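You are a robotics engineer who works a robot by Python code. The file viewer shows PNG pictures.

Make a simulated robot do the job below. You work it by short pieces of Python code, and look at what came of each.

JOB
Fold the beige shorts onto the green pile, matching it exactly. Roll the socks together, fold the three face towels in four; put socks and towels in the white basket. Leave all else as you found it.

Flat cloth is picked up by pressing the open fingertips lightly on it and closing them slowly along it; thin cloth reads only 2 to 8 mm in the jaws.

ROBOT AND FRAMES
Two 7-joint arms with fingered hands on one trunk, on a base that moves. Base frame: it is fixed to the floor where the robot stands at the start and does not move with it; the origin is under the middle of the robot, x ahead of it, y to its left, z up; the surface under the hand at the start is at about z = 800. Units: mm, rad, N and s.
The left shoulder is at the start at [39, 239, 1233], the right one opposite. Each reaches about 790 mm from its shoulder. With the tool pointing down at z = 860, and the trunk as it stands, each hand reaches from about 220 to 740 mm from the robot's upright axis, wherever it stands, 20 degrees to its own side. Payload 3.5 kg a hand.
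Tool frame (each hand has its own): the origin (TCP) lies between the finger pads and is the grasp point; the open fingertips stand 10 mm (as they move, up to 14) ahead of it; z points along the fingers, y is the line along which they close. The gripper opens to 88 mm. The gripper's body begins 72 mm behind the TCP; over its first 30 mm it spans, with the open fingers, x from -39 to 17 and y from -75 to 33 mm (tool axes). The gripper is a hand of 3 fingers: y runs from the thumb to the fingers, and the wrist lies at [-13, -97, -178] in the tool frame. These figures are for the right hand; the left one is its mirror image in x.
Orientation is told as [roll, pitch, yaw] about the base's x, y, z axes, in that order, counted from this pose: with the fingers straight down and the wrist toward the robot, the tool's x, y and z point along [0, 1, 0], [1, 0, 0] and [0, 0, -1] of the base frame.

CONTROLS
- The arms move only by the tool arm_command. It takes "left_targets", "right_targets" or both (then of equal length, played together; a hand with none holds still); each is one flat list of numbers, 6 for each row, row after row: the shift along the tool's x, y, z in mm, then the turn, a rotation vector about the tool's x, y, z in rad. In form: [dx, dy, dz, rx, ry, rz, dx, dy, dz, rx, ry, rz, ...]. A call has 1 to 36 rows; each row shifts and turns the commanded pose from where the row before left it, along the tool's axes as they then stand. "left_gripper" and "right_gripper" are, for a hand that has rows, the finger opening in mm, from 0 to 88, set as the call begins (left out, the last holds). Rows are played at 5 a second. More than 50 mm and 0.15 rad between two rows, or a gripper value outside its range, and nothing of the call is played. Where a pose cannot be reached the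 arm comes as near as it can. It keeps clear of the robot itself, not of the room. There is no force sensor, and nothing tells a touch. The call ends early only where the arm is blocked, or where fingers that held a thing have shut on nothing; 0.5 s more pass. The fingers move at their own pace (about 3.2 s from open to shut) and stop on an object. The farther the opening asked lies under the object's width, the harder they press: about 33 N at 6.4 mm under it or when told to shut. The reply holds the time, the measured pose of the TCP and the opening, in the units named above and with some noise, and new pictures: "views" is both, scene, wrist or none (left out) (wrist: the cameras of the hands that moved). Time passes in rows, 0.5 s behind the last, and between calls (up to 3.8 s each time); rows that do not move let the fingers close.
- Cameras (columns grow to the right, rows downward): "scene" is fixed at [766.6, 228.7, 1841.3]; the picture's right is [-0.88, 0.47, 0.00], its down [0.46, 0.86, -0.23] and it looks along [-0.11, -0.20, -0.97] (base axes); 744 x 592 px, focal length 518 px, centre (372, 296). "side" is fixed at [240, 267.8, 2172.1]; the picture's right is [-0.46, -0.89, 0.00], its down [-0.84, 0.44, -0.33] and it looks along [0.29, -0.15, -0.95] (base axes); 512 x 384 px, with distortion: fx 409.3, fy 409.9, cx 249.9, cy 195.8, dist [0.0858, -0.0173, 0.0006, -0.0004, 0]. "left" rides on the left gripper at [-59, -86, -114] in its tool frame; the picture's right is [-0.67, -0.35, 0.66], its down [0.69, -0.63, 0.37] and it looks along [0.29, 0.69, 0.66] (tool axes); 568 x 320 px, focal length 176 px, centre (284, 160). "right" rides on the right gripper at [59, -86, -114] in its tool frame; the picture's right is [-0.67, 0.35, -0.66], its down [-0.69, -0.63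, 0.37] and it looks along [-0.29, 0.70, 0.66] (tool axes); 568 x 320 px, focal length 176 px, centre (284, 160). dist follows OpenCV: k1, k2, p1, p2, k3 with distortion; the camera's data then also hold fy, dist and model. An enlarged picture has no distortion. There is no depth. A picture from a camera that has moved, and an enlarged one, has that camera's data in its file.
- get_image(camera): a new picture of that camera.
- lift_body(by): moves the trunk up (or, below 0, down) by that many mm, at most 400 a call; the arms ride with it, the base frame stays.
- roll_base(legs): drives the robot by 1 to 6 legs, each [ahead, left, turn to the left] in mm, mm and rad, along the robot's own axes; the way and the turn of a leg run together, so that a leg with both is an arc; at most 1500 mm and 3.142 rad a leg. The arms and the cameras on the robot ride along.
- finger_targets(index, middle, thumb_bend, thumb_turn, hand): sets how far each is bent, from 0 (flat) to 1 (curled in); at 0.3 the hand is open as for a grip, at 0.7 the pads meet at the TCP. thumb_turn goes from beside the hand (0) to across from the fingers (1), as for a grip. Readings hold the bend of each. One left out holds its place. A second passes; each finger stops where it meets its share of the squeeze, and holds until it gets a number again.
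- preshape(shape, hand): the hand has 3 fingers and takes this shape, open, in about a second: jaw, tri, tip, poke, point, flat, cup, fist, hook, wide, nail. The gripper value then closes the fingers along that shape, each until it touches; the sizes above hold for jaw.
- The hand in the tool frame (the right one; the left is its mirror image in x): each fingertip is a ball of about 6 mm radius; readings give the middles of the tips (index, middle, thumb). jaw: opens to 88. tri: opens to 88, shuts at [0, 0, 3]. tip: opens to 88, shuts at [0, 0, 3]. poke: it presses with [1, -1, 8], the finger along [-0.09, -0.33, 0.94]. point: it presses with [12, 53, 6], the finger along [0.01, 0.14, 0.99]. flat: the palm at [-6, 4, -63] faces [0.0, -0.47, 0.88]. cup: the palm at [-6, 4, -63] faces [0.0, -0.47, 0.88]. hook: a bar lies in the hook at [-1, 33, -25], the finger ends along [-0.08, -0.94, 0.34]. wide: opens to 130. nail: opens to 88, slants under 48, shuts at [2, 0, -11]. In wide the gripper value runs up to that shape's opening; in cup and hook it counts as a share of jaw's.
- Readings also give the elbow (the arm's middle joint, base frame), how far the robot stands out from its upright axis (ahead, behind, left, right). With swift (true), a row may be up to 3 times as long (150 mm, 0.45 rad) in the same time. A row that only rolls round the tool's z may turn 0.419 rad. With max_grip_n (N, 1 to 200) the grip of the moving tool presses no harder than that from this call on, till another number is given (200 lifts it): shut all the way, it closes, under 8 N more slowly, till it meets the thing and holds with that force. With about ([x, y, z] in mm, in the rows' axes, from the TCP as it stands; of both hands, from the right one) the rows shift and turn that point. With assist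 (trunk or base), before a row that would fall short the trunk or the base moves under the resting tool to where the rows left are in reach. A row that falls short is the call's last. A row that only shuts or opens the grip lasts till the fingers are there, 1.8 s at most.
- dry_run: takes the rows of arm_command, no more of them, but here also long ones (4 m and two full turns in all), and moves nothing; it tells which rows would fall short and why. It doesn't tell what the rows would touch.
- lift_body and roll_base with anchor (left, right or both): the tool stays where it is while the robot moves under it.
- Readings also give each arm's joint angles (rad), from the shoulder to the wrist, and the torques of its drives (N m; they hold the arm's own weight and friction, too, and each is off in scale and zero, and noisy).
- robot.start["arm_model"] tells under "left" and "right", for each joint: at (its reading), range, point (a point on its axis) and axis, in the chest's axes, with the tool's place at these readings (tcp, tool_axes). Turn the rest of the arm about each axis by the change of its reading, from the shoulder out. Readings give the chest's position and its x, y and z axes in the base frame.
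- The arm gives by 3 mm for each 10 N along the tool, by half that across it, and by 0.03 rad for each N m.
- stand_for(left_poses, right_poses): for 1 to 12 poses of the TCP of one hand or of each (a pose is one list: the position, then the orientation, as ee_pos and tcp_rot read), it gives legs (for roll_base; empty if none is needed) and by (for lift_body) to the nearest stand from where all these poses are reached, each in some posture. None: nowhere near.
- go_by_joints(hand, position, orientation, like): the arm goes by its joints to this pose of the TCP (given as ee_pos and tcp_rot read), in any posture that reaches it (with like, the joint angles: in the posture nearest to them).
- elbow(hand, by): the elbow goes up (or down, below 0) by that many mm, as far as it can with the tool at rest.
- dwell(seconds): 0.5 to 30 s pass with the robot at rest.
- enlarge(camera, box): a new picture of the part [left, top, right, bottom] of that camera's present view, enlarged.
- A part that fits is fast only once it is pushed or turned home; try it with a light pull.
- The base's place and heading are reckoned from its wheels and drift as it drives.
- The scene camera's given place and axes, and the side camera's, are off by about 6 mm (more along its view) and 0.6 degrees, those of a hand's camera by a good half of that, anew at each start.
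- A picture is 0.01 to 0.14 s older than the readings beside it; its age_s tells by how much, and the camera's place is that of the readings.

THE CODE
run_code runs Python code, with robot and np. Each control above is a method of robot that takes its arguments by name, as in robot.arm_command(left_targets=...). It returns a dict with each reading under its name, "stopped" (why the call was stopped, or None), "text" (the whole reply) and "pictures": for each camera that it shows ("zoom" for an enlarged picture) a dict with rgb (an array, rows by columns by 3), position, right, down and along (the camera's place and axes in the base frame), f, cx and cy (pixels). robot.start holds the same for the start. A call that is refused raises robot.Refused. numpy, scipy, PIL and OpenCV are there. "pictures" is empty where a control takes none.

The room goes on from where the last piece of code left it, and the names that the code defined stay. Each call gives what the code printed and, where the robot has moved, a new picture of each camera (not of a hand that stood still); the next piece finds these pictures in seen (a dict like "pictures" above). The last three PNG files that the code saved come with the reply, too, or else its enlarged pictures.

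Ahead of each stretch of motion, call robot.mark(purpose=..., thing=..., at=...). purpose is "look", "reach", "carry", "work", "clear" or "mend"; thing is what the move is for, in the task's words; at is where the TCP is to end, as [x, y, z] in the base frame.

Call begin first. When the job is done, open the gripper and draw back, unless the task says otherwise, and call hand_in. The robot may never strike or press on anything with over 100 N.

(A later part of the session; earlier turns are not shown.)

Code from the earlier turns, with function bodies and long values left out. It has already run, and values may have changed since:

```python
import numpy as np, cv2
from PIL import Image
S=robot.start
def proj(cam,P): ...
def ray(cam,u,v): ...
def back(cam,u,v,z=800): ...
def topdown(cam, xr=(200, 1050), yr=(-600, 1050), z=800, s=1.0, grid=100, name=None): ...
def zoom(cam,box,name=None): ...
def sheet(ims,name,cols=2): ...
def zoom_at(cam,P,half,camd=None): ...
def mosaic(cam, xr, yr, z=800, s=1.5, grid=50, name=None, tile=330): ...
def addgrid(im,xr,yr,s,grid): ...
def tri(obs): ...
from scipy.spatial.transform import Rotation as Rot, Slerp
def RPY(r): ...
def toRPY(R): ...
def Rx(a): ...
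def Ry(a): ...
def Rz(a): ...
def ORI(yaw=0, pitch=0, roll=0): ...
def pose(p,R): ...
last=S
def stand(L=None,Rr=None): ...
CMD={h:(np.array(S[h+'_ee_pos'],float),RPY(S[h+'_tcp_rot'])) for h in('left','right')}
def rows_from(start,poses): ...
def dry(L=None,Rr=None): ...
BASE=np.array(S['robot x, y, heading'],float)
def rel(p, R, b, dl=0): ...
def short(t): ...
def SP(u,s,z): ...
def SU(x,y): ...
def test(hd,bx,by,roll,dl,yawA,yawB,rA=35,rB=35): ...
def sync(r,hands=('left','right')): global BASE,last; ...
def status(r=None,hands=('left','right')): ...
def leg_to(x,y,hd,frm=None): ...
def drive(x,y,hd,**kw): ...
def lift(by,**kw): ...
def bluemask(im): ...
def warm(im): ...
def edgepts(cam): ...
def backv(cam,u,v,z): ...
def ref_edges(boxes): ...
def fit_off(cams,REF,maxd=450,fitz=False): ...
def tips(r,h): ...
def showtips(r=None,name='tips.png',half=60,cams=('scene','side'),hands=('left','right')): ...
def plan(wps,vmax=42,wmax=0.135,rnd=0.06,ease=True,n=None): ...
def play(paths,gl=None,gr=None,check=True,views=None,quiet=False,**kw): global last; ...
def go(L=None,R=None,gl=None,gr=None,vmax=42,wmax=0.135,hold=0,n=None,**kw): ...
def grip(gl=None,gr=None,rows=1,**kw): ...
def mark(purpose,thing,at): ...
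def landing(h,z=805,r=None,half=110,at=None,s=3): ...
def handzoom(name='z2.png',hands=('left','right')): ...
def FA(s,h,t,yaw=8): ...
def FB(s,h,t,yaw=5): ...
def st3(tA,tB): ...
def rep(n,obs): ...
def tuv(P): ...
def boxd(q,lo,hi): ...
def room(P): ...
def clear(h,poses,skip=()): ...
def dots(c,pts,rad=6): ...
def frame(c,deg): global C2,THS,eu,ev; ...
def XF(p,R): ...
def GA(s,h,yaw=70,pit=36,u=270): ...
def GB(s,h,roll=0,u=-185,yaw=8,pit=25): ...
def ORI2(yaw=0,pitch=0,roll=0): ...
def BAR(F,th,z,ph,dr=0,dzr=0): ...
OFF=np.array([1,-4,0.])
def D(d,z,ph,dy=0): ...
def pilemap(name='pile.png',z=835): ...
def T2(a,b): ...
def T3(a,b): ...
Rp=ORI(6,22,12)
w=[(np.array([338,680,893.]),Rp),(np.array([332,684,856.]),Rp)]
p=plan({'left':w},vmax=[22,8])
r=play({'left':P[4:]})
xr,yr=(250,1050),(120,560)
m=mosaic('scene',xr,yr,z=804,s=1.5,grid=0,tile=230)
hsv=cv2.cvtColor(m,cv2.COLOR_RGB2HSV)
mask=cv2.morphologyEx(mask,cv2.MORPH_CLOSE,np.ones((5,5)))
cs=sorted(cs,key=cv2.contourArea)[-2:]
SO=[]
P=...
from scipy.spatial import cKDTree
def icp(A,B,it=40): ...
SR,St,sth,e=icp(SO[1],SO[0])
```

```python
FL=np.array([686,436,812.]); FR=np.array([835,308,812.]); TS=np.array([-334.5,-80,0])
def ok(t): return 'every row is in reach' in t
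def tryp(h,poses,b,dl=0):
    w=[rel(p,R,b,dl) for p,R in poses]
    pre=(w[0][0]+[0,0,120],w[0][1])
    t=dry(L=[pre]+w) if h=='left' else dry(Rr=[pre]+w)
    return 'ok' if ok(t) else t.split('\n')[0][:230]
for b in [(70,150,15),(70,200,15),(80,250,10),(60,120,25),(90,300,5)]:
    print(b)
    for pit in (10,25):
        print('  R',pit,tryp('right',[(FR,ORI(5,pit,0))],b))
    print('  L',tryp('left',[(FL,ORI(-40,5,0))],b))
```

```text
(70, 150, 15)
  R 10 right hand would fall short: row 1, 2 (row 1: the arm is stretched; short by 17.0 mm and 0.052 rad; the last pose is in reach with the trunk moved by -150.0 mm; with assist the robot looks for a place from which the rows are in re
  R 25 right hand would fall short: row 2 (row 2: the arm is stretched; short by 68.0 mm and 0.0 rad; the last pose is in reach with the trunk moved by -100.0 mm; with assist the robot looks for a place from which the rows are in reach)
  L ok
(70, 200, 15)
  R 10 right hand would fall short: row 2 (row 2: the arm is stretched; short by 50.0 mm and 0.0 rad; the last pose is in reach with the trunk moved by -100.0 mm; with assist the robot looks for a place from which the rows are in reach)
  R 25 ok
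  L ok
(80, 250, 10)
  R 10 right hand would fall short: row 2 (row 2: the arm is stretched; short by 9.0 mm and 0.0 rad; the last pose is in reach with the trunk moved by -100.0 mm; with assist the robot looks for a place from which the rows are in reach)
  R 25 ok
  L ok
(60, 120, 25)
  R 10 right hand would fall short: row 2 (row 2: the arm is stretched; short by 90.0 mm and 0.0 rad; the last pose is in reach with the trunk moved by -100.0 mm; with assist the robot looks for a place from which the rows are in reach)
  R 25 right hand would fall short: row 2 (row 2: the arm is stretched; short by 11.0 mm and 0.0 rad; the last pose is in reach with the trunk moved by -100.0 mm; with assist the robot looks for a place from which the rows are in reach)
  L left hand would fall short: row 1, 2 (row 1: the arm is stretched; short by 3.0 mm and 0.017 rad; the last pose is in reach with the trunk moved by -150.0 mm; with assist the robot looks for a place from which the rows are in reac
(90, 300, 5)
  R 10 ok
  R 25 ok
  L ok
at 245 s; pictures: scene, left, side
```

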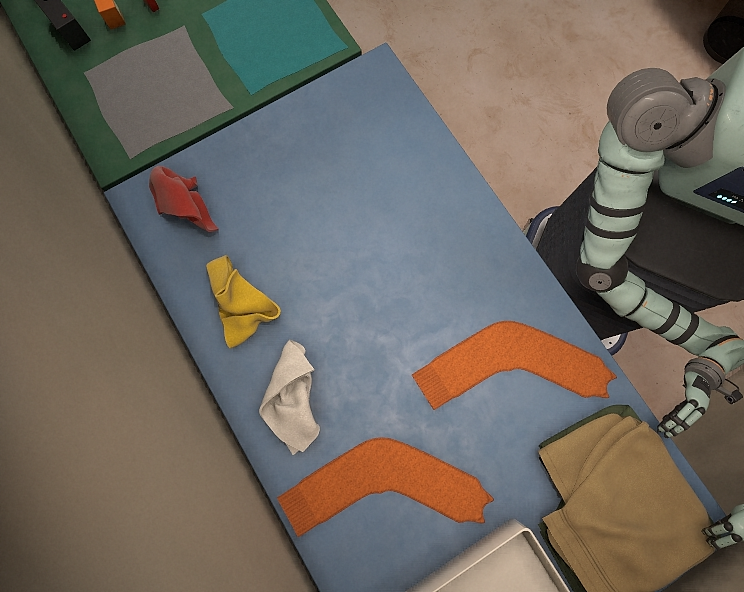

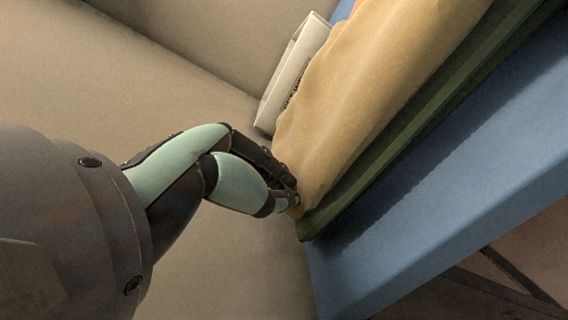

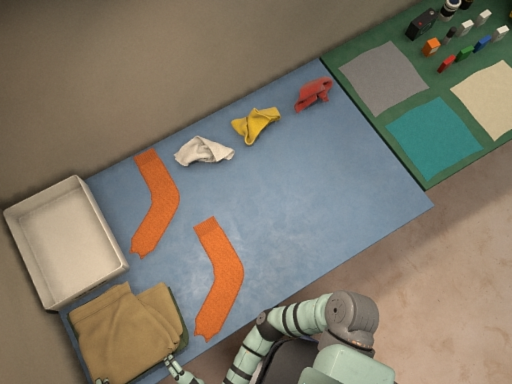

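```python
AM=robot.start['arm_model']
def FK(h,q,r=None):
    m=AM[h]; Rm=np.eye(3); t=np.zeros(3); pts=[]
    for i in range(7):
        a=np.array(m['axis'][i]); a/=np.linalg.norm(a); c=np.array(m['point'][i],float)
        pts.append(Rm@c+t)
        Ri=Rot.from_rotvec(a*(q[i]-m['at'][i])).as_matrix()
        t=Rm@(c-Ri@c)+t; Rm=Rm@Ri
    p=Rm@np.array(m['tcp'])+t; R=Rm@np.array(m['tool_axes']).T
    if r is not None:
        C=np.array(r['chest axes']).T; o=np.array(r['chest position'])
        return C@p+o,C@R,[C@x+o for x in pts]
    return p,R,pts
for h in ('left','right'):
    p,R,pts=FK(h,last[h+'_joint angles'],last); print(p.round(1),last[h+'_ee_pos'],np.round(pts).tolist(),last[h+'_elbow'])
b0=(0,0,0)
for h,sg in (('right',-1),('left',1)):
  for (x,y) in [(350,150),(450,150),(550,150),(450,0),(450,300)]:
    out=[]
    for yaw in (-30,0,30,60,90):
        yw=-sg*yaw; P=np.array([x,sg*y,825.])
        res=[]
        for pit in (-60,-45,-30,-15):
            w=[rel([400,sg*200,950],ORI(0,0,0),b0),rel(P+[0,0,60],ORI(yw,0,0),b0),rel(P,ORI(yw,pit,0),b0),rel(P,ORI(yw,0,0),b0),rel(P,ORI(yw,48,0),b0)]
            t=dry(L=w) if h=='left' else dry(Rr=w)
            if ok(t): res.append(pit); break
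        out.append((yaw,res))
    print(h,x,y,out)
  break
```

```text
[329.8 682.9 860.4] [331.7, 683.7, 857.8] [[-82.0, 335.0, 1134.0], [-115.0, 394.0, 1135.0], [-105.0, 430.0, 1053.0], [-57.0, 530.0, 871.0], [23.0, 579.0, 893.0], [176.0, 651.0, 988.0], [222.0, 662.0, 961.0]] [-56.0, 529.0, 872.0]
[302.7 496.8 863.9] [304.3, 497.8, 861.9] [[131.0, 62.0, 1135.0], [183.0, 19.0, 1138.0], [210.0, 63.0, 1064.0], [252.0, 186.0, 895.0], [216.0, 270.0, 864.0], [111.0, 432.0, 848.0], [163.0, 446.0, 860.0]] [252.0, 186.0, 895.0]
right 350 150 [(-30, []), (0, []), (30, []), (60, []), (90, [])]
right 450 150 [(-30, []), (0, []), (30, []), (60, []), (90, [])]
right 550 150 [(-30, []), (0, []), (30, []), (60, []), (90, [])]
right 450 0 [(-30, []), (0, []), (30, []), (60, []), (90, [])]
right 450 300 [(-30, []), (0, []), (30, []), (60, []), (90, [])]
at 245 s; pictures: scene, side
```

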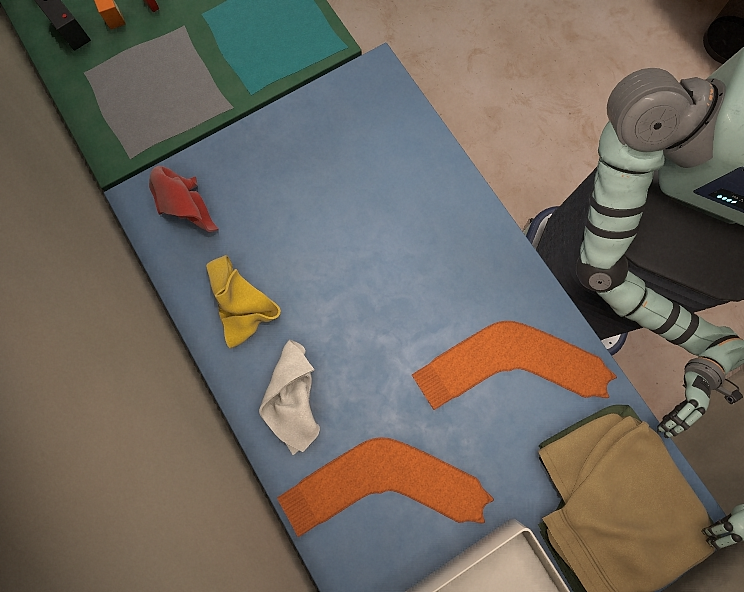

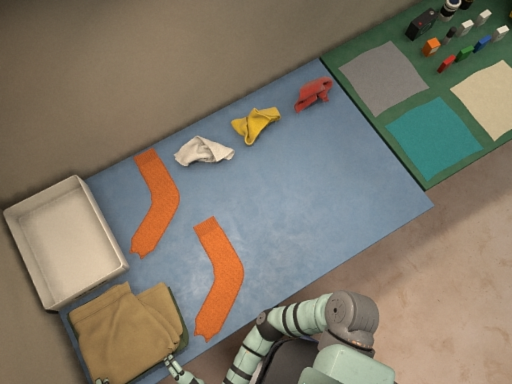

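```python
P=np.array([450,-150,825.])
w=[rel([400,-200,950],ORI(0,0,0),b0),rel(P+[0,0,60],ORI(0,0,0),b0),rel(P,ORI(0,-30,0),b0),rel(P,ORI(0,0,0),b0),rel(P,ORI(0,48,0),b0)]
for k in range(1,6): print(k,dry(Rr=w[:k]).split('\n')[0])
print(AM['left']['range'],AM['left']['at'])
```

```text
1 right hand would fall short: row 1 (row 1: joint 4 at its end (1 is at the shoulder); short by 61.0 mm and 0.262 rad; another posture of the arm reaches the last pose; with assist the robot looks for a place from which the rows are in reach)
2 right hand would fall short: row 1, 2 (row 1: joint 4 at its end (1 is at the shoulder); short by 61.0 mm and 0.262 rad; another posture of the arm reaches the last pose; with assist the robot looks for a place from which the rows are in reach)
3 right hand would fall short: row 1, 2, 3 (row 1: joint 4 at its end (1 is at the shoulder); short by 61.0 mm and 0.262 rad; another posture of the arm reaches the last pose; with assist the robot looks for a place from which the rows are in reach)
4 right hand would fall short: row 1, 2, 3 (row 1: joint 4 at its end (1 is at the shoulder); short by 61.0 mm and 0.262 rad; another posture of the arm reaches the last pose; with assist the robot looks for a place from which the rows are in reach)
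5 right hand would fall short: row 1, 2, 3 (row 1: joint 4 at its end (1 is at the shoulder); short by 61.0 mm and 0.262 rad; another posture of the arm reaches the last pose; with assist the robot looks for a place from which the rows are in reach)
[[-1.15192, 2.96706], [-0.40143, 2.56563], [-2.56563, 2.56563], [0.03491, 2.51327], [-2.86234, 2.86234], [-2.86234, 2.86234], [-3.00197, 3.00197]] [0.58503, 0.00803, 0.07069, 1.92667, 0.74194, -2.23175, 0.87074]
at 245 s; pictures: scene, side
```

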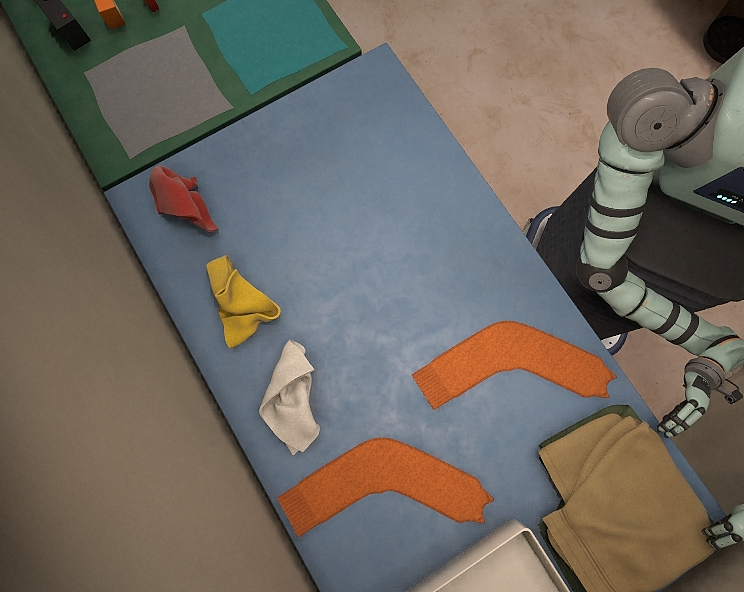

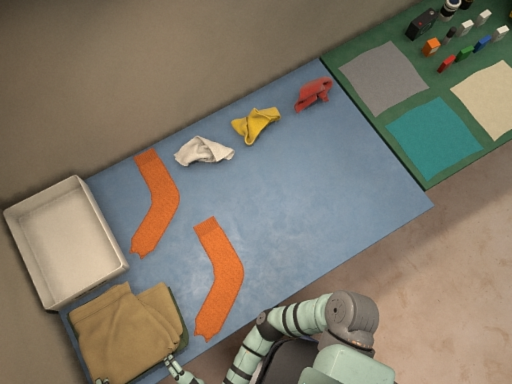

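```python
for h,sg in (('right',-1),('left',1)):
  for (x,y) in [(450,150),(520,150),(600,150),(520,0),(520,300)]:
    out=[]
    for yaw in (-30,0,30,60,90):
        yw=-sg*yaw; P=np.array([x,sg*y,825.])
        lo=hi=None
        pre=[rel([560,sg*200,920],ORI(0,15,0),b0),rel(P+[0,0,30],ORI(yw,0,0),b0)]
        for pit in (-75,-60,-45,-30,-15):
            w=pre+[rel(P,ORI(yw,pit,0),b0)]
            if ok(dry(L=w) if h=='left' else dry(Rr=w)): lo=pit; break
        for pit in (48,35,20):
            w=pre+[rel(P,ORI(yw,pit,0),b0)]
            if ok(dry(L=w) if h=='left' else dry(Rr=w)): hi=pit; break
        out.append((yaw,lo,hi))
    print(h,x,y,out)
```

```text
right 450 150 [(-30, -75, 48), (0, -75, 48), (30, -75, 48), (60, -75, 48), (90, -75, 48)]
right 520 150 [(-30, -75, 48), (0, -60, 48), (30, -60, 48), (60, -75, 48), (90, -75, 48)]
right 600 150 [(-30, -45, 48), (0, -45, 48), (30, -45, 48), (60, -45, 48), (90, -60, 35)]
right 520 0 [(-30, -60, 48), (0, -45, 48), (30, -45, 48), (60, -45, 48), (90, -60, 48)]
right 520 300 [(-30, -60, 48), (0, -60, 48), (30, -75, 48), (60, -75, 48), (90, -75, 48)]
left 450 150 [(-30, -75, 20), (0, -75, 20), (30, -75, 35), (60, -75, 48), (90, -75, 48)]
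left 520 150 [(-30, -75, None), (0, -60, 35), (30, -60, 48), (60, -75, 48), (90, -75, 48)]
left 600 150 [(-30, -45, 20), (0, -45, 48), (30, -45, 48), (60, -45, 48), (90, -60, 35)]
left 520 0 [(-30, -60, 35), (0, -45, 35), (30, -45, None), (60, -45, 48), (90, -60, 48)]
left 520 300 [(-30, -60, 35), (0, -60, 48), (30, -60, 48), (60, -75, 48), (90, -75, 48)]
at 245 s; pictures: scene, side
```

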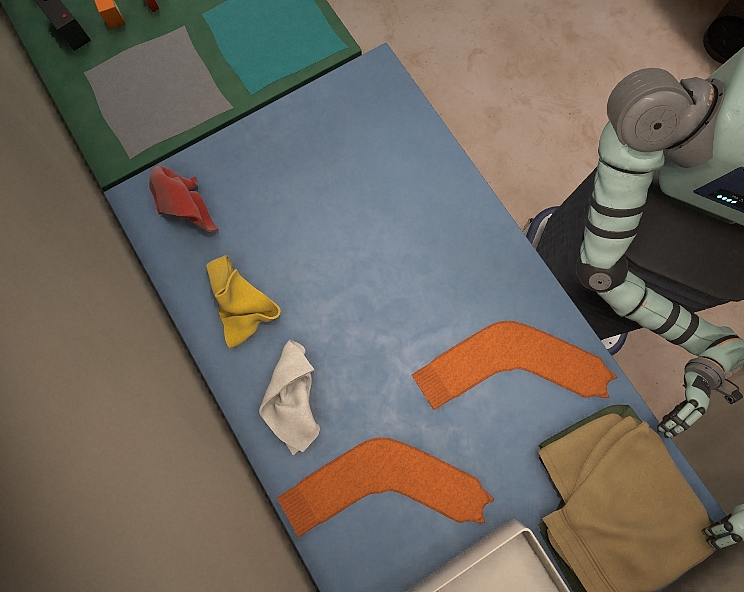

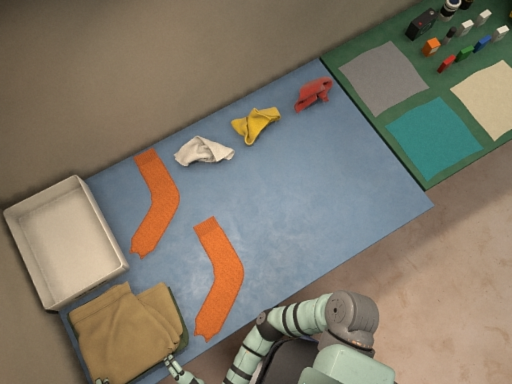

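```python
def JAC(h,q):
    m=AM[h]; Rm=np.eye(3); t=np.zeros(3); pts=[]; ax=[]
    for i in range(7):
        a=np.array(m['axis'][i]); a/=np.linalg.norm(a); c=np.array(m['point'][i],float)
        pts.append(Rm@c+t); ax.append(Rm@a)
        Ri=Rot.from_rotvec(a*(q[i]-m['at'][i])).as_matrix()
        t=Rm@(c-Ri@c)+t; Rm=Rm@Ri
    p=Rm@np.array(m['tcp'])+t; R=Rm@np.array(m['tool_axes']).T
    J=np.array([np.r_[np.cross(ax[i],p-pts[i])/200,ax[i]] for i in range(7)]).T
    return p,R,pts,J
def predict(h,path,r=None,q=None,W=None):
    r=r or last; q=np.array(r[h+'_joint angles'] if q is None else q,float)
    C=np.array(r['chest axes']).T; o=np.array(r['chest position']); rg=np.array(AM[h]['range']); out=[]
    W=np.ones(7) if W is None else np.array(W,float)
    for P,Q in path:
        pt=C.T@(np.array(P)-o); Rt=C.T@Q
        for it in range(12):
            p,R,pts,J=JAC(h,q)
            e=np.r_[(pt-p)/200,Rot.from_matrix(Rt@R.T).as_rotvec()]
            n=np.linalg.norm(e)
            if n<2e-3: break
            e*=min(1,0.1/n)
            w=W*np.clip(np.minimum(q-rg[:,0],rg[:,1]-q)/0.35,0.05,1)
            Jw=J*w; q=np.clip(q+w*(Jw.T@np.linalg.solve(Jw@Jw.T+1e-4*np.eye(6),e)),rg[:,0],rg[:,1])
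        out.append((q.copy(),[C@x+o for x in pts]))
    return out
def elb(h,path,**kw):
    o=predict(h,path,**kw); best=(1e9,)
    for i,(q,pts) in enumerate(o):
        for n,P,rr in (('elbow',pts[3],58),('fore',(pts[3]+pts[5])/2,48),('w',pts[5],55)):
            d=room(P); d['pile']=boxd(P,(300,420,800),(585,745,850)); 
            for k,v in d.items():
                if v-rr<best[0]: best=(round(float(v-rr)),i,n,k)
    return 'elbow end',o[-1][1][3].round().tolist(),'q',o[-1][0].round(2).tolist(),'min clear',best
def body(x,y,z,b=None):
    b=BASE if b is None else b
    return Rz(np.degrees(b[2]))@np.array([x,y,z],float)+[b[0],b[1],0]
L=CMD['left']; R=CMD['right']; hd=np.degrees(BASE[2])
wl=[(L[0]+[0,-2,30],L[1]),(np.array([400,620,960.]),ORI(2,18,6)),(body(620,70,1020),ORI(hd-40,10,0))]
wr=[(R[0]+[-4,0,45],R[1]),(np.array([380,470,975.]),ORI(18,45,6)),(body(690,-90,1020),ORI(hd-5,15,0))]
p=plan({'left':wl,'right':wr},vmax=[18,42,42])
print(len(p['left']),dry(L=p['left'],Rr=p['right']))
for h in p: print(h,p[h][-1][0].round(),clear(h,p[h]),elb(h,p[h]))
```

```text
12 every row is in reach
left fingertips at the last pose, as now bent (base frame): [[431.0, 592.0, 1018.0], [433.0, 606.0, 1019.0], [416.0, 597.0, 1017.0]]
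right fingertips at the last pose, as now bent (base frame): [[592.0, 529.0, 1023.0], [600.0, 517.0, 1023.0], [562.0, 504.0, 1013.0]]
left [ 425.  598. 1020.] (24, 0, 'wrist', 'wallL') ('elbow end', [95.0, 559.0, 984.0], 'q', [1.09, 0.2, -0.03, 1.54, 1.22, -1.96, 0.47], 'min clear', (24, 0, 'w', 'wallL'))
right [ 578.  515. 1020.] (71, 0, 'palm', 'table') ('elbow end', [443.0, 162.0, 1062.0], 'q', [1.32, 0.48, -0.65, 1.37, 0.89, -1.72, 1.42], 'min clear', (48, 0, 'elbow', 'table'))
at 245 s; pictures: scene, side
```

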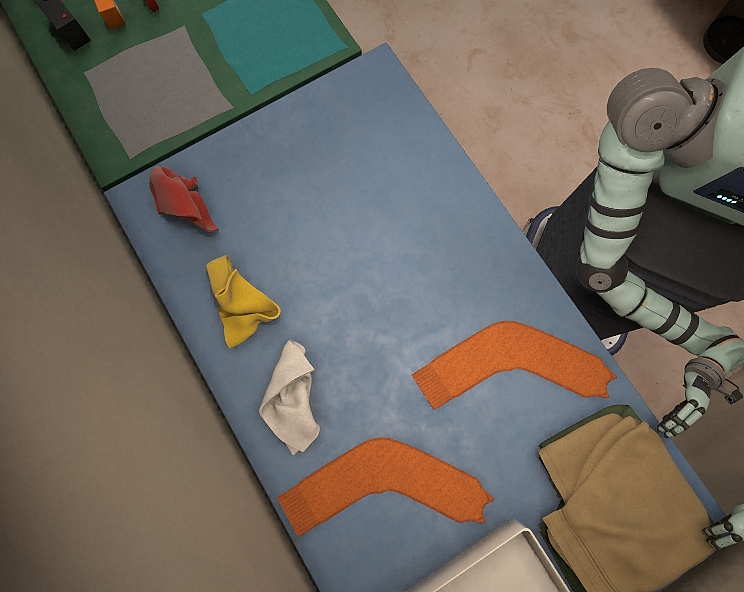

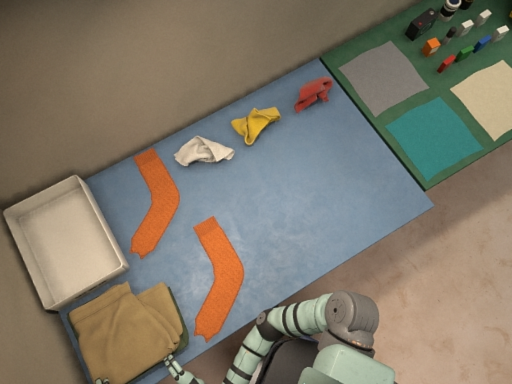

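```python
mark('clear','beige shorts',p['left'][-1][0])
r=play({h:p[h][:4] for h in p},quiet=True)
assert not r['stopped']
mark('reach','socks',FL)
r=play({h:p[h][4:] for h in p},gl=62,gr=62)
print(r['left_joint angles'],r['right_joint angles'])
```

```text
t 249.0 stopped None base [-21.5, 161.9, 0.661] chest [-1.8, 175.8, 1139.2]
left [425.0, 597.3, 1020.3] err [ 0.5 -0.9  0.3] rpy [ 0.  -9.9 -2. ] w 61.2 elbow [88.0, 571.0, 988.0] tips [[-4.8, 35.6, 3.3], [9.1, 36.8, 4.5], [-0.3, -38.7, 2.1]]
right [578.1, 514.5, 1022.1] err [ 0.  -0.6  2.1] rpy [  0.5 -15.1  32.5] w 62.6 elbow [444.0, 160.0, 1061.0] tips [[5.2, 36.9, 2.9], [-9.6, 37.0, 2.9], [0.2, -37.7, 2.6]]
[1.089, 0.258, -0.089, 1.567, 1.26, -1.932, 0.517] [1.312, 0.476, -0.632, 1.393, 0.895, -1.754, 1.435]
at 249 s; pictures: scene, right, left, side
```

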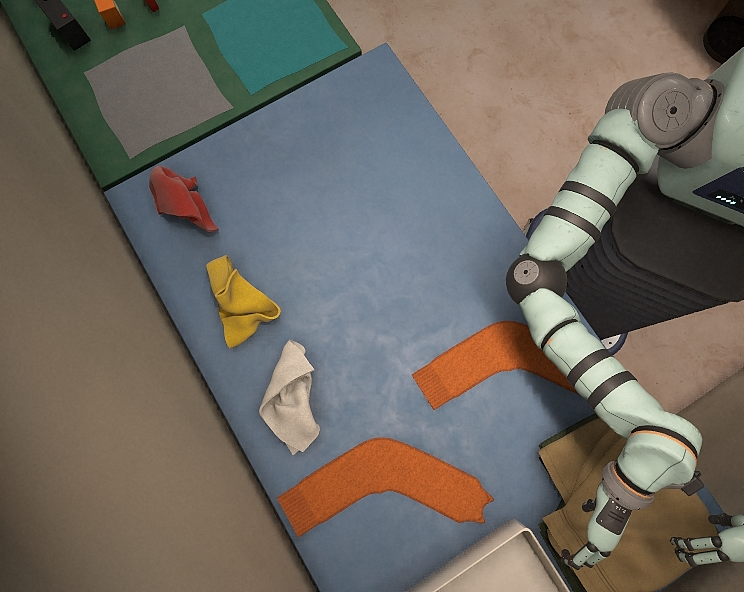

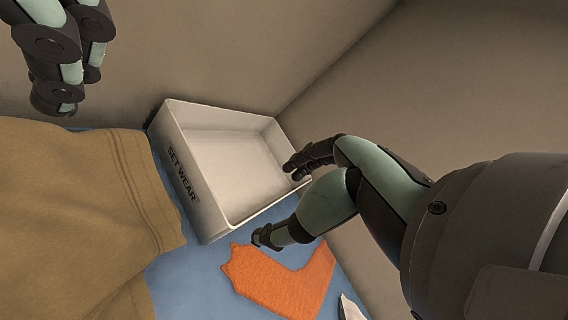

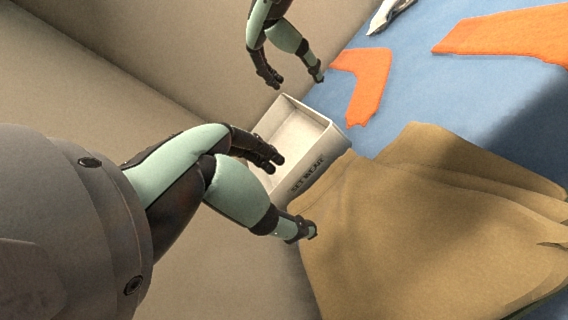

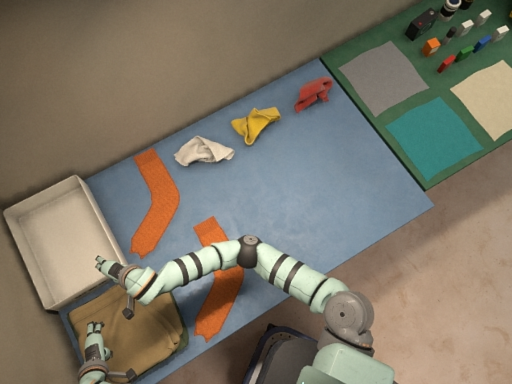

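```python
def fake(b,tr,r=None):
    r=r or last; bow=-tr*8.8/90 if tr<0 else 0; fx=-tr*24/90 if tr<0 else 0
    M=Rz(b[2]); C=M@Ry(bow)
    return {'chest axes':C.T.tolist(),'chest position':(M@np.array([fx,0,1230+tr])+[b[0],b[1],0]).tolist(),'left_joint angles':r['left_joint angles'],'right_joint angles':r['right_joint angles']}
print(fake((-21.5,161.9,37.9),-90)['chest axes'],last['chest axes'],S['chest axes'],S['chest position'])
def line(a,b,n=8):
    sl=Slerp([0,1],Rot.from_matrix([a[1],b[1]]))
    return [(np.array(a[0])*(1-u)+np.array(b[0])*u,sl(u).as_matrix()) for u in np.linspace(0,1,n+1)[1:]]
def simpath(h,wps,f):
    p,R,_=FK(h,f[h+'_joint angles'],f); cur=(p,R); out=[]
    for w in wps: out+=line(cur,w); cur=w
    return out
def err(h,path,f):
    q=predict(h,path,r=f)[-1][0]; p,R,_=FK(h,q,f); return round(float(np.linalg.norm(p-path[-1][0])),1)
for b,tr in [((75,235,10),-170),((75,235,10),-120),((85,260,5),-120),((70,200,15),-170),((85,180,5),-190),((70,200,15),-90)]:
    f=fake(b,tr); print(b,tr)
    for h,w in (('left',[(FL+[0,0,80],ORI(-35,5,0)),(FL,ORI(-35,5,0))]),('right',[(FR+[-10,0,60],ORI(5,8,0)),(FR+[-10,0,0],ORI(5,8,0))])):
        pa_=simpath(h,w,f); print('  ',h,err(h,pa_,f),elb(h,pa_,r=f))
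```

```text
[[0.779795287981421, 0.6070540690403505, -0.15298583628403808], [-0.6142852000989432, 0.7890840848346908, 0.0], [0.12071868861686003, 0.09397693505404449, 0.9882283814465529]] [[0.7792, 0.6076, -0.154], [-0.6149, 0.7886, 0.0], [0.1214, 0.0947, 0.9881]] [[0.9981, 0.0, -0.061], [0.0, 1.0, 0.0004], [0.061, -0.0004, 0.9981]] [-9.5, -0.5, 1232.1]
(75, 235, 10) -170
   left 0.1 ('elbow end', [348.0, 553.0, 852.0], 'q', [1.02, 0.27, -0.08, 1.46, 1.18, -1.73, 0.19], 'min clear', (-56, 15, 'elbow', 'pile'))
   right 0.1 ('elbow end', [498.0, 86.0, 964.0], 'q', [1.47, 0.31, -0.74, 0.84, 0.74, -1.31, 1.24], 'min clear', (83, 0, 'elbow', 'table'))
(75, 235, 10) -120
   left 0.1 ('elbow end', [328.0, 546.0, 899.0], 'q', [0.91, 0.23, -0.12, 1.31, 1.09, -1.53, 0.02], 'min clear', (-9, 15, 'elbow', 'pile'))
   right 0.2 ('elbow end', [475.0, 120.0, 1021.0], 'q', [1.44, 0.17, -0.82, 0.5, 0.68, -1.01, 1.13], 'min clear', (120, 15, 'w', 'table'))
(85, 260, 5) -120
   left 0.1 ('elbow end', [338.0, 565.0, 879.0], 'q', [0.8, 0.26, -0.1, 1.49, 1.08, -1.6, 0.13], 'min clear', (-29, 15, 'elbow', 'pile'))
   right 0.2 ('elbow end', [468.0, 131.0, 1024.0], 'q', [1.47, 0.1, -0.84, 0.46, 0.7, -0.97, 1.07], 'min clear', (120, 15, 'w', 'table'))
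(70, 200, 15) -170
   left 0.1 ('elbow end', [336.0, 529.0, 872.0], 'q', [1.12, 0.24, -0.09, 1.29, 1.19, -1.67, 0.06], 'min clear', (-36, 0, 'elbow', 'pile'))
   right 0.1 ('elbow end', [508.0, 76.0, 963.0], 'q', [1.46, 0.34, -0.72, 0.85, 0.73, -1.35, 1.29], 'min clear', (82, 0, 'elbow', 'table'))
(85, 180, 5) -190
   left 0.1 ('elbow end', [363.0, 524.0, 821.0], 'q', [0.94, 0.41, 0.12, 1.63, 1.35, -1.93, 0.24], 'min clear', (-82, 14, 'elbow', 'pile'))
   right 2.2 ('elbow end', [462.0, 133.0, 1013.0], 'q', [1.82, -0.02, -0.94, 0.26, 0.88, -1.05, 1.12], 'min clear', (55, 0, 'elbow', 'table'))
(70, 200, 15) -90
   left 0.1 ('elbow end', [315.0, 513.0, 956.0], 'q', [0.99, 0.17, -0.14, 0.98, 1.1, -1.34, -0.25], 'min clear', (21, 15, 'w', 'basket'))
   right 228.8 ('elbow end', [396.0, 222.0, 1075.0], 'q', [1.57, -0.22, -1.15, 0.03, 1.23, -0.55, 0.62], 'min clear', (80, 15, 'w', 'basket'))
at 249 s; pictures: none, as the robot has not moved
```

```python
FR=np.array([820,310,812.]); FL=np.array([688,434,812.])
def swivel(h,q,f,dz):
    # null-space move: raise the elbow by dz
    q=np.array(q,float); p0,R0_,pts=FK(h,q,f); z0=pts[3][2]
    for it in range(200):
        p,R,pts,J=JAC(h,q); n=np.linalg.svd(J)[2][-1]
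        z=FK(h,q,f)[2][3][2]; z2=FK(h,q+n*0.01,f)[2][3][2]
        if abs(z-z0-dz)<3: break
        q=q+n*0.015*np.sign((z2-z)*(z0+dz-z))
        q=predict(h,[(p0,R0_)],r=f,q=q)[-1][0]
    return q
def chain(h,f,wps,q=None):
    g=dict(f)
    if q is not None: g[h+'_joint angles']=list(q)
    pa_=simpath(h,wps,g); o=predict(h,pa_,r=g)
    e=max(np.linalg.norm(FK(h,qq,g)[0]-pp[0]) for (qq,_),pp in zip(o,pa_))
    print('  ',h,'err',round(e,1),elb(h,pa_,r=g),clear(h,pa_)); return o[-1][0]
b,tr=(72,215,13),-125
f=fake(b,tr)
YL=-38
ql=chain('left',f,[(FL+[0,0,80],ORI(YL,5,0)),(FL,ORI(YL,5,0))])
qr=chain('right',f,[(FR+[0,0,60],ORI(5,8,0)),(FR,ORI(5,8,0))])
ul=chain('left',f,[(FL+[-40,-10,150],ORI(YL,5,0))],ql); ur=chain('right',f,[(FR+[-40,-10,150],ORI(5,8,0))],qr)
for b2 in [(-80,170,5),(-110,150,0),(-110,170,-10),(-120,100,-10)]:
    g=fake(b2,tr); print(b2)
    q1=chain('left',g,[(FL+TS+[100,0,100],ORI(YL,5,0)),(FL+TS,ORI(YL,5,0))],ul)
    q2=chain('right',g,[(FR+TS+[100,0,100],ORI(5,8,0)),(FR+TS,ORI(5,8,0))],ur)
    chain('left',g,[([335,385,830],ORI(-50,40,0)),([360,355,870],ORI(-50,0,0)),([395,310,835],ORI(-50,-60,0)),([370,345,830],ORI(-50,45,0)),([440,260,835],ORI(-40,-60,0))],q1)
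```

```text
left err 0.1 ('elbow end', [329.0, 531.0, 911.0], 'q', [1.01, 0.21, -0.11, 1.18, 1.15, -1.52, -0.11], 'min clear', (3, 15, 'elbow', 'pile')) (-6, 15, 'ring', 'basket')
   right err 0.3 ('elbow end', [484.0, 101.0, 1008.0], 'q', [1.41, 0.23, -0.81, 0.62, 0.67, -1.11, 1.22], 'min clear', (120, 15, 'w', 'table')) (60, 15, 'knuckle', 'table')
   left err 0.0 ('elbow end', [351.0, 550.0, 948.0], 'q', [1.13, 0.3, -0.09, 1.53, 1.45, -2.03, 0.4], 'min clear', (4, 0, 'elbow', 'pile')) (10, 0, 'ring', 'basket')
   right err 0.0 ('elbow end', [503.0, 55.0, 1031.0], 'q', [1.43, 0.4, -0.62, 1.17, 0.92, -1.76, 1.41], 'min clear', (138, 0, 'w', 'table')) (79, 0, 'knuckle', 'table')
(-80, 170, 5)
   left err 0.3 ('elbow end', [47.0, 500.0, 816.0], 'q', [0.37, 0.3, -0.09, 2.19, 1.23, -1.91, 0.37], 'min clear', (49, 2, 'elbow', 'pile')) (59, 15, 'knuckle', 'table')
   right err 0.2 ('elbow end', [265.0, -55.0, 915.0], 'q', [1.04, 0.29, -0.85, 1.61, 0.7, -1.83, 1.68], 'min clear', (66, 15, 'elbow', 'table')) (60, 15, 'knuckle', 'table')
   left err 0.3 ('elbow end', [276.0, 335.0, 1042.0], 'q', [1.57, 0.03, -0.87, 0.44, 1.93, -2.44, 0.81], 'min clear', (4, 31, 'w', 'pile')) (28, 23, 'knuckle', 'table')
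(-110, 150, 0)
   left err 0.0 ('elbow end', [41.0, 483.0, 819.0], 'q', [0.35, 0.34, 0.07, 2.15, 1.29, -1.91, 0.31], 'min clear', (54, 1, 'elbow', 'pile')) (59, 15, 'knuckle', 'table')
   right err 0.0 ('elbow end', [232.0, -45.0, 943.0], 'q', [1.2, 0.14, -0.9, 1.3, 0.66, -1.63, 1.57], 'min clear', (105, 15, 'elbow', 'table')) (60, 15, 'knuckle', 'table')
   left err 0.3 ('elbow end', [270.0, 323.0, 1039.0], 'q', [1.53, 0.16, -0.8, 0.46, 1.88, -2.47, 0.77], 'min clear', (4, 31, 'w', 'pile')) (28, 23, 'knuckle', 'table')
(-110, 170, -10)
   left err 0.1 ('elbow end', [46.0, 489.0, 813.0], 'q', [0.19, 0.33, 0.23, 2.29, 1.3, -1.93, 0.35], 'min clear', (22, 2, 'elbow', 'pile')) (59, 15, 'knuckle', 'table')
   right err 91.1 ('elbow end', [174.0, 103.0, 1042.0], 'q', [1.74, -0.4, -1.57, 0.03, 1.69, -0.9, 0.72], 'min clear', (125, 15, 'w', 'table')) (60, 15, 'knuckle', 'table')
   left err 0.3 ('elbow end', [311.0, 388.0, 1019.0], 'q', [1.37, 0.51, -0.92, 0.94, 2.26, -2.6, 1.17], 'min clear', (4, 31, 'w', 'pile')) (28, 23, 'knuckle', 'table')
(-120, 100, -10)
   left err 0.3 ('elbow end', [36.0, 434.0, 819.0], 'q', [0.18, 0.36, 0.45, 2.19, 1.48, -1.98, 0.2], 'min clear', (39, 3, 'elbow', 'pile')) (59, 15, 'knuckle', 'table')
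   right err 207.0 ('elbow end', [174.0, -5.0, 1000.0], 'q', [1.46, -0.32, -0.81, 0.61, 0.47, -1.24, 1.33], 'min clear', (120, 15, 'w', 'table')) (60, 15, 'knuckle', 'table')
   left err 0.3 ('elbow end', [295.0, 368.0, 1015.0], 'q', [1.29, 0.66, -0.87, 1.03, 2.26, -2.63, 1.1], 'min clear', (4, 31, 'w', 'pile')) (28, 23, 'knuckle', 'table')
at 249 s; pictures: none, as the robot has not moved
```

```python
mark('reach','socks',FL)
r=drive(82,255,9)
showtips(half=70)
pilemap()
```

```text
t 251.3 stopped None base [86.7, 260.4, 0.149] chest [111.6, 259.5, 1139.2]
left [691.0, 413.8, 1020.0] err [0. 0. 0.] rpy [  0.   -9.9 -31.7] w 61.2 elbow [384.0, 558.0, 988.0] tips [[-4.8, 35.6, 3.3], [9.1, 36.8, 4.5], [-0.3, -38.7, 2.1]]
right [783.0, 266.1, 1020.4] err [0. 0. 0.] rpy [  0.4 -15.1   2.8] w 62.6 elbow [490.0, 25.0, 1060.0] tips [[5.2, 36.9, 2.9], [-9.6, 37.0, 2.9], [0.2, -37.7, 2.6]]
at 251 s; pictures: scene, right, left, side, tips.png, pile.png
```

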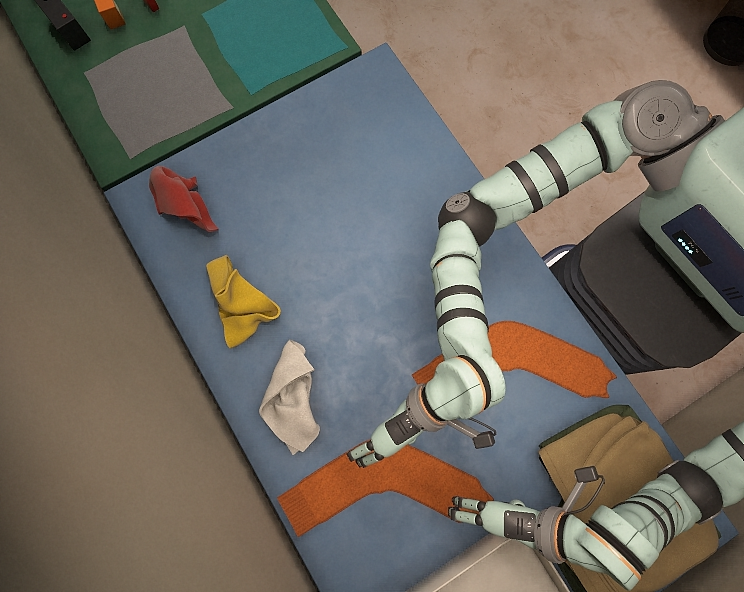

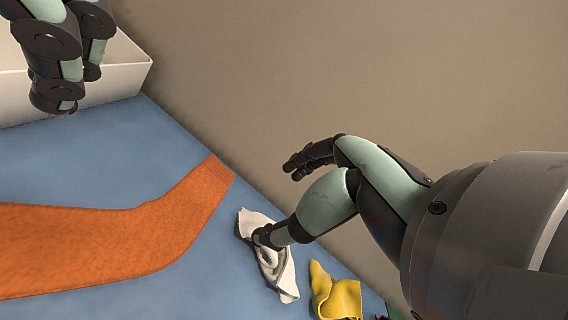

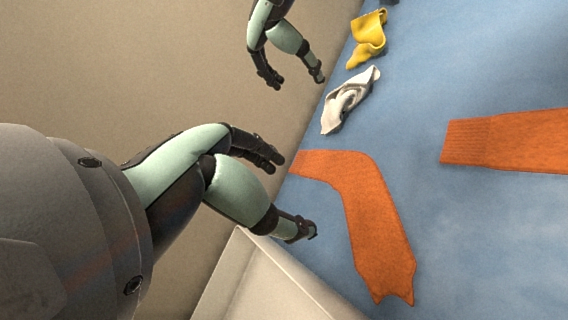

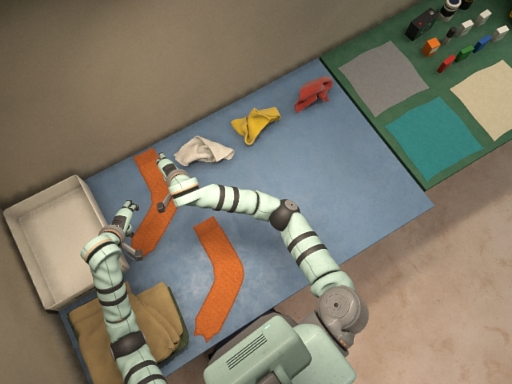

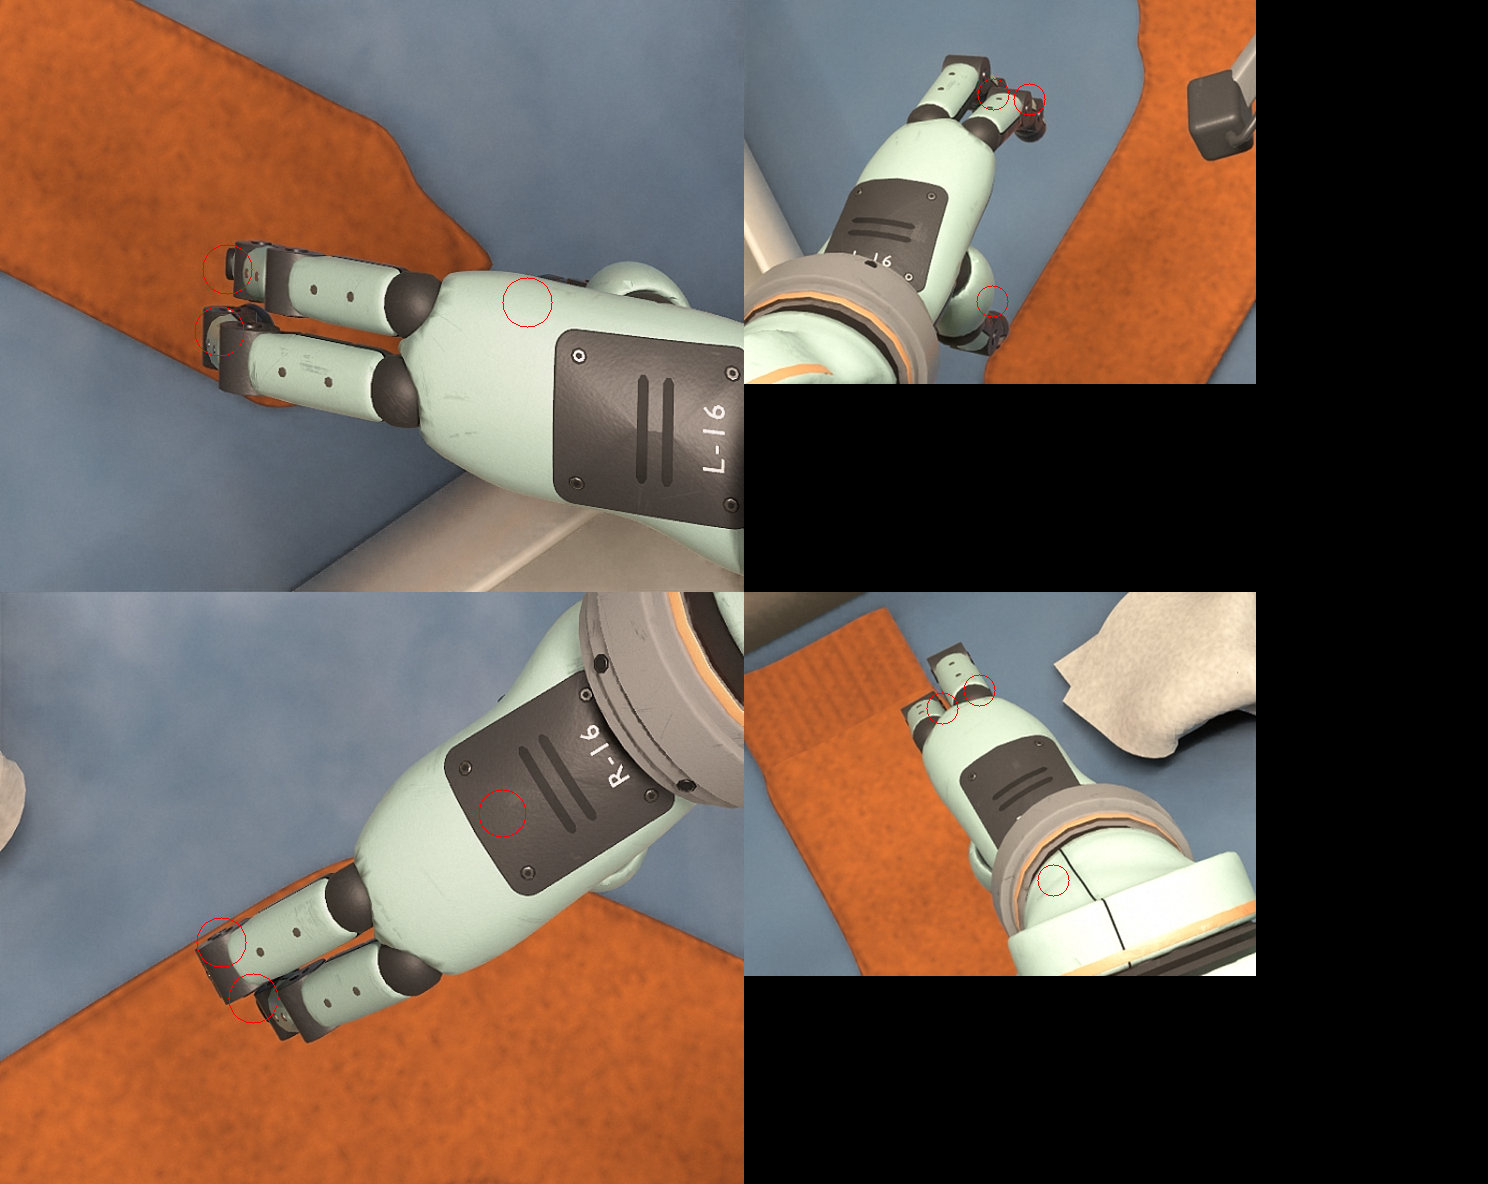

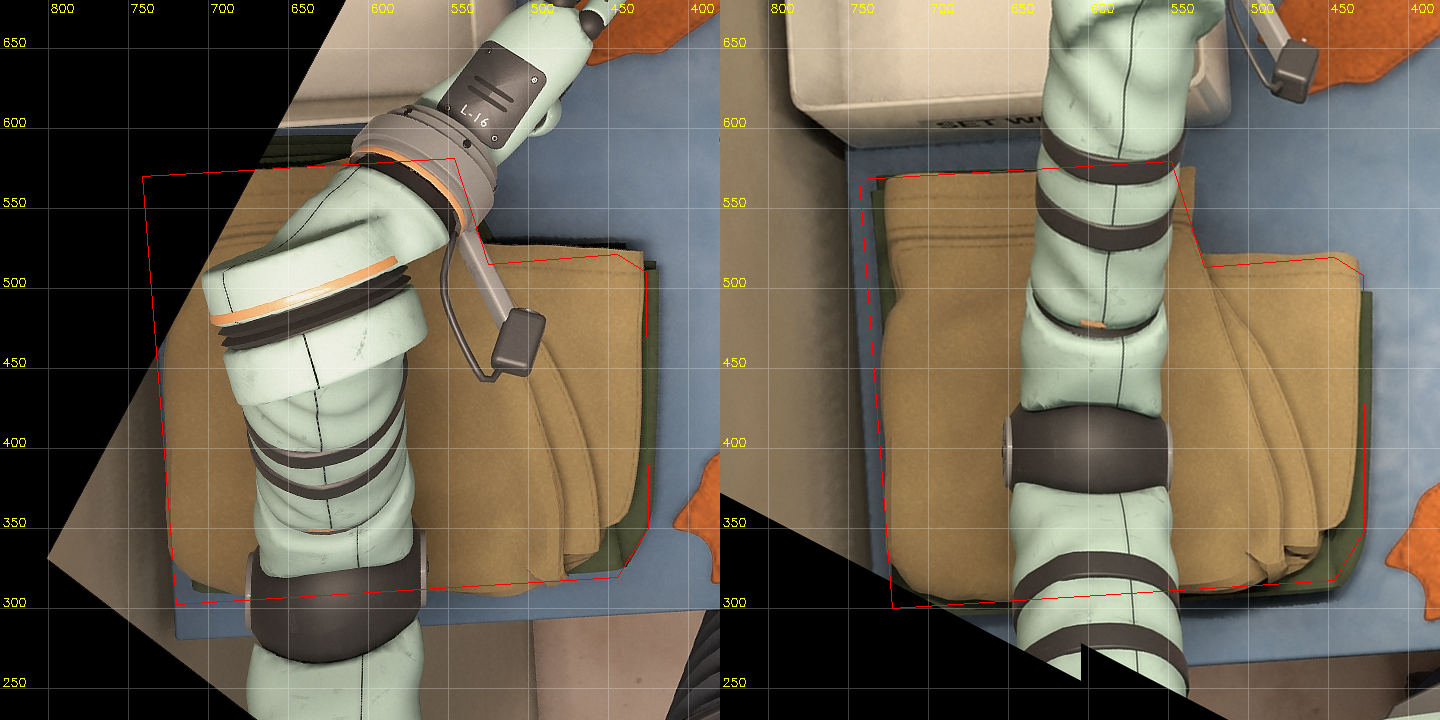

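```python
def orange(m):
    hsv=cv2.cvtColor(m,cv2.COLOR_RGB2HSV)
    k=((hsv[...,0]<17)&(hsv[...,1]>120)&(hsv[...,2]>70)).astype(np.uint8)
    return cv2.morphologyEx(k,cv2.MORPH_OPEN,np.ones((3,3)))
xr,yr=(500,900),(150,520)
ims=[]
for cam in ('left','right'):
    m=mosaic(cam,xr,yr,z=804,s=1.6,grid=0,tile=200); m=addgrid(m,xr,yr,1.6,50)
    for P in SO: cv2.polylines(m,[np.stack([(yr[1]-P[:,1])*1.6,(xr[1]-P[:,0])*1.6],1).astype(np.int32)],True,(0,255,0),1)
    ims.append(m)
sheet(ims,'z.png')
YL=-40
RL=ORI(YL,5,5); RR=ORI(4,8,0)
wl=[(FL+OFF+[0,0,60],RL),(FL+OFF,RL)]; wr=[(FR+OFF+[0,0,60],RR),(FR+OFF,RR)]
p=plan({'left':wl,'right':wr},vmax=[40,18])
print(dry(L=p['left'],Rr=p['right']))
for h in p: print(h,clear(h,p[h]),elb(h,p[h]))
```

```text
every row is in reach
left fingertips at the last pose, as now bent (base frame): [[713.0, 404.0, 812.0], [723.0, 414.0, 812.0], [660.0, 455.0, 807.0]]
right fingertips at the last pose, as now bent (base frame): [[857.0, 314.0, 815.0], [858.0, 300.0, 815.0], [783.0, 304.0, 804.0]]
left (1, 8, 'ring', 'basket') ('elbow end', [328.0, 557.0, 916.0], 'q', [0.81, 0.21, -0.19, 1.33, 1.02, -1.42, -0.09], 'min clear', (8, 8, 'elbow', 'pile'))
right (60, 8, 'knuckle', 'table') ('elbow end', [470.0, 126.0, 1037.0], 'q', [1.34, 0.14, -0.87, 0.5, 0.65, -0.96, 1.15], 'min clear', (120, 8, 'w', 'table'))
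at 251 s; pictures: scene, side, z.png
```

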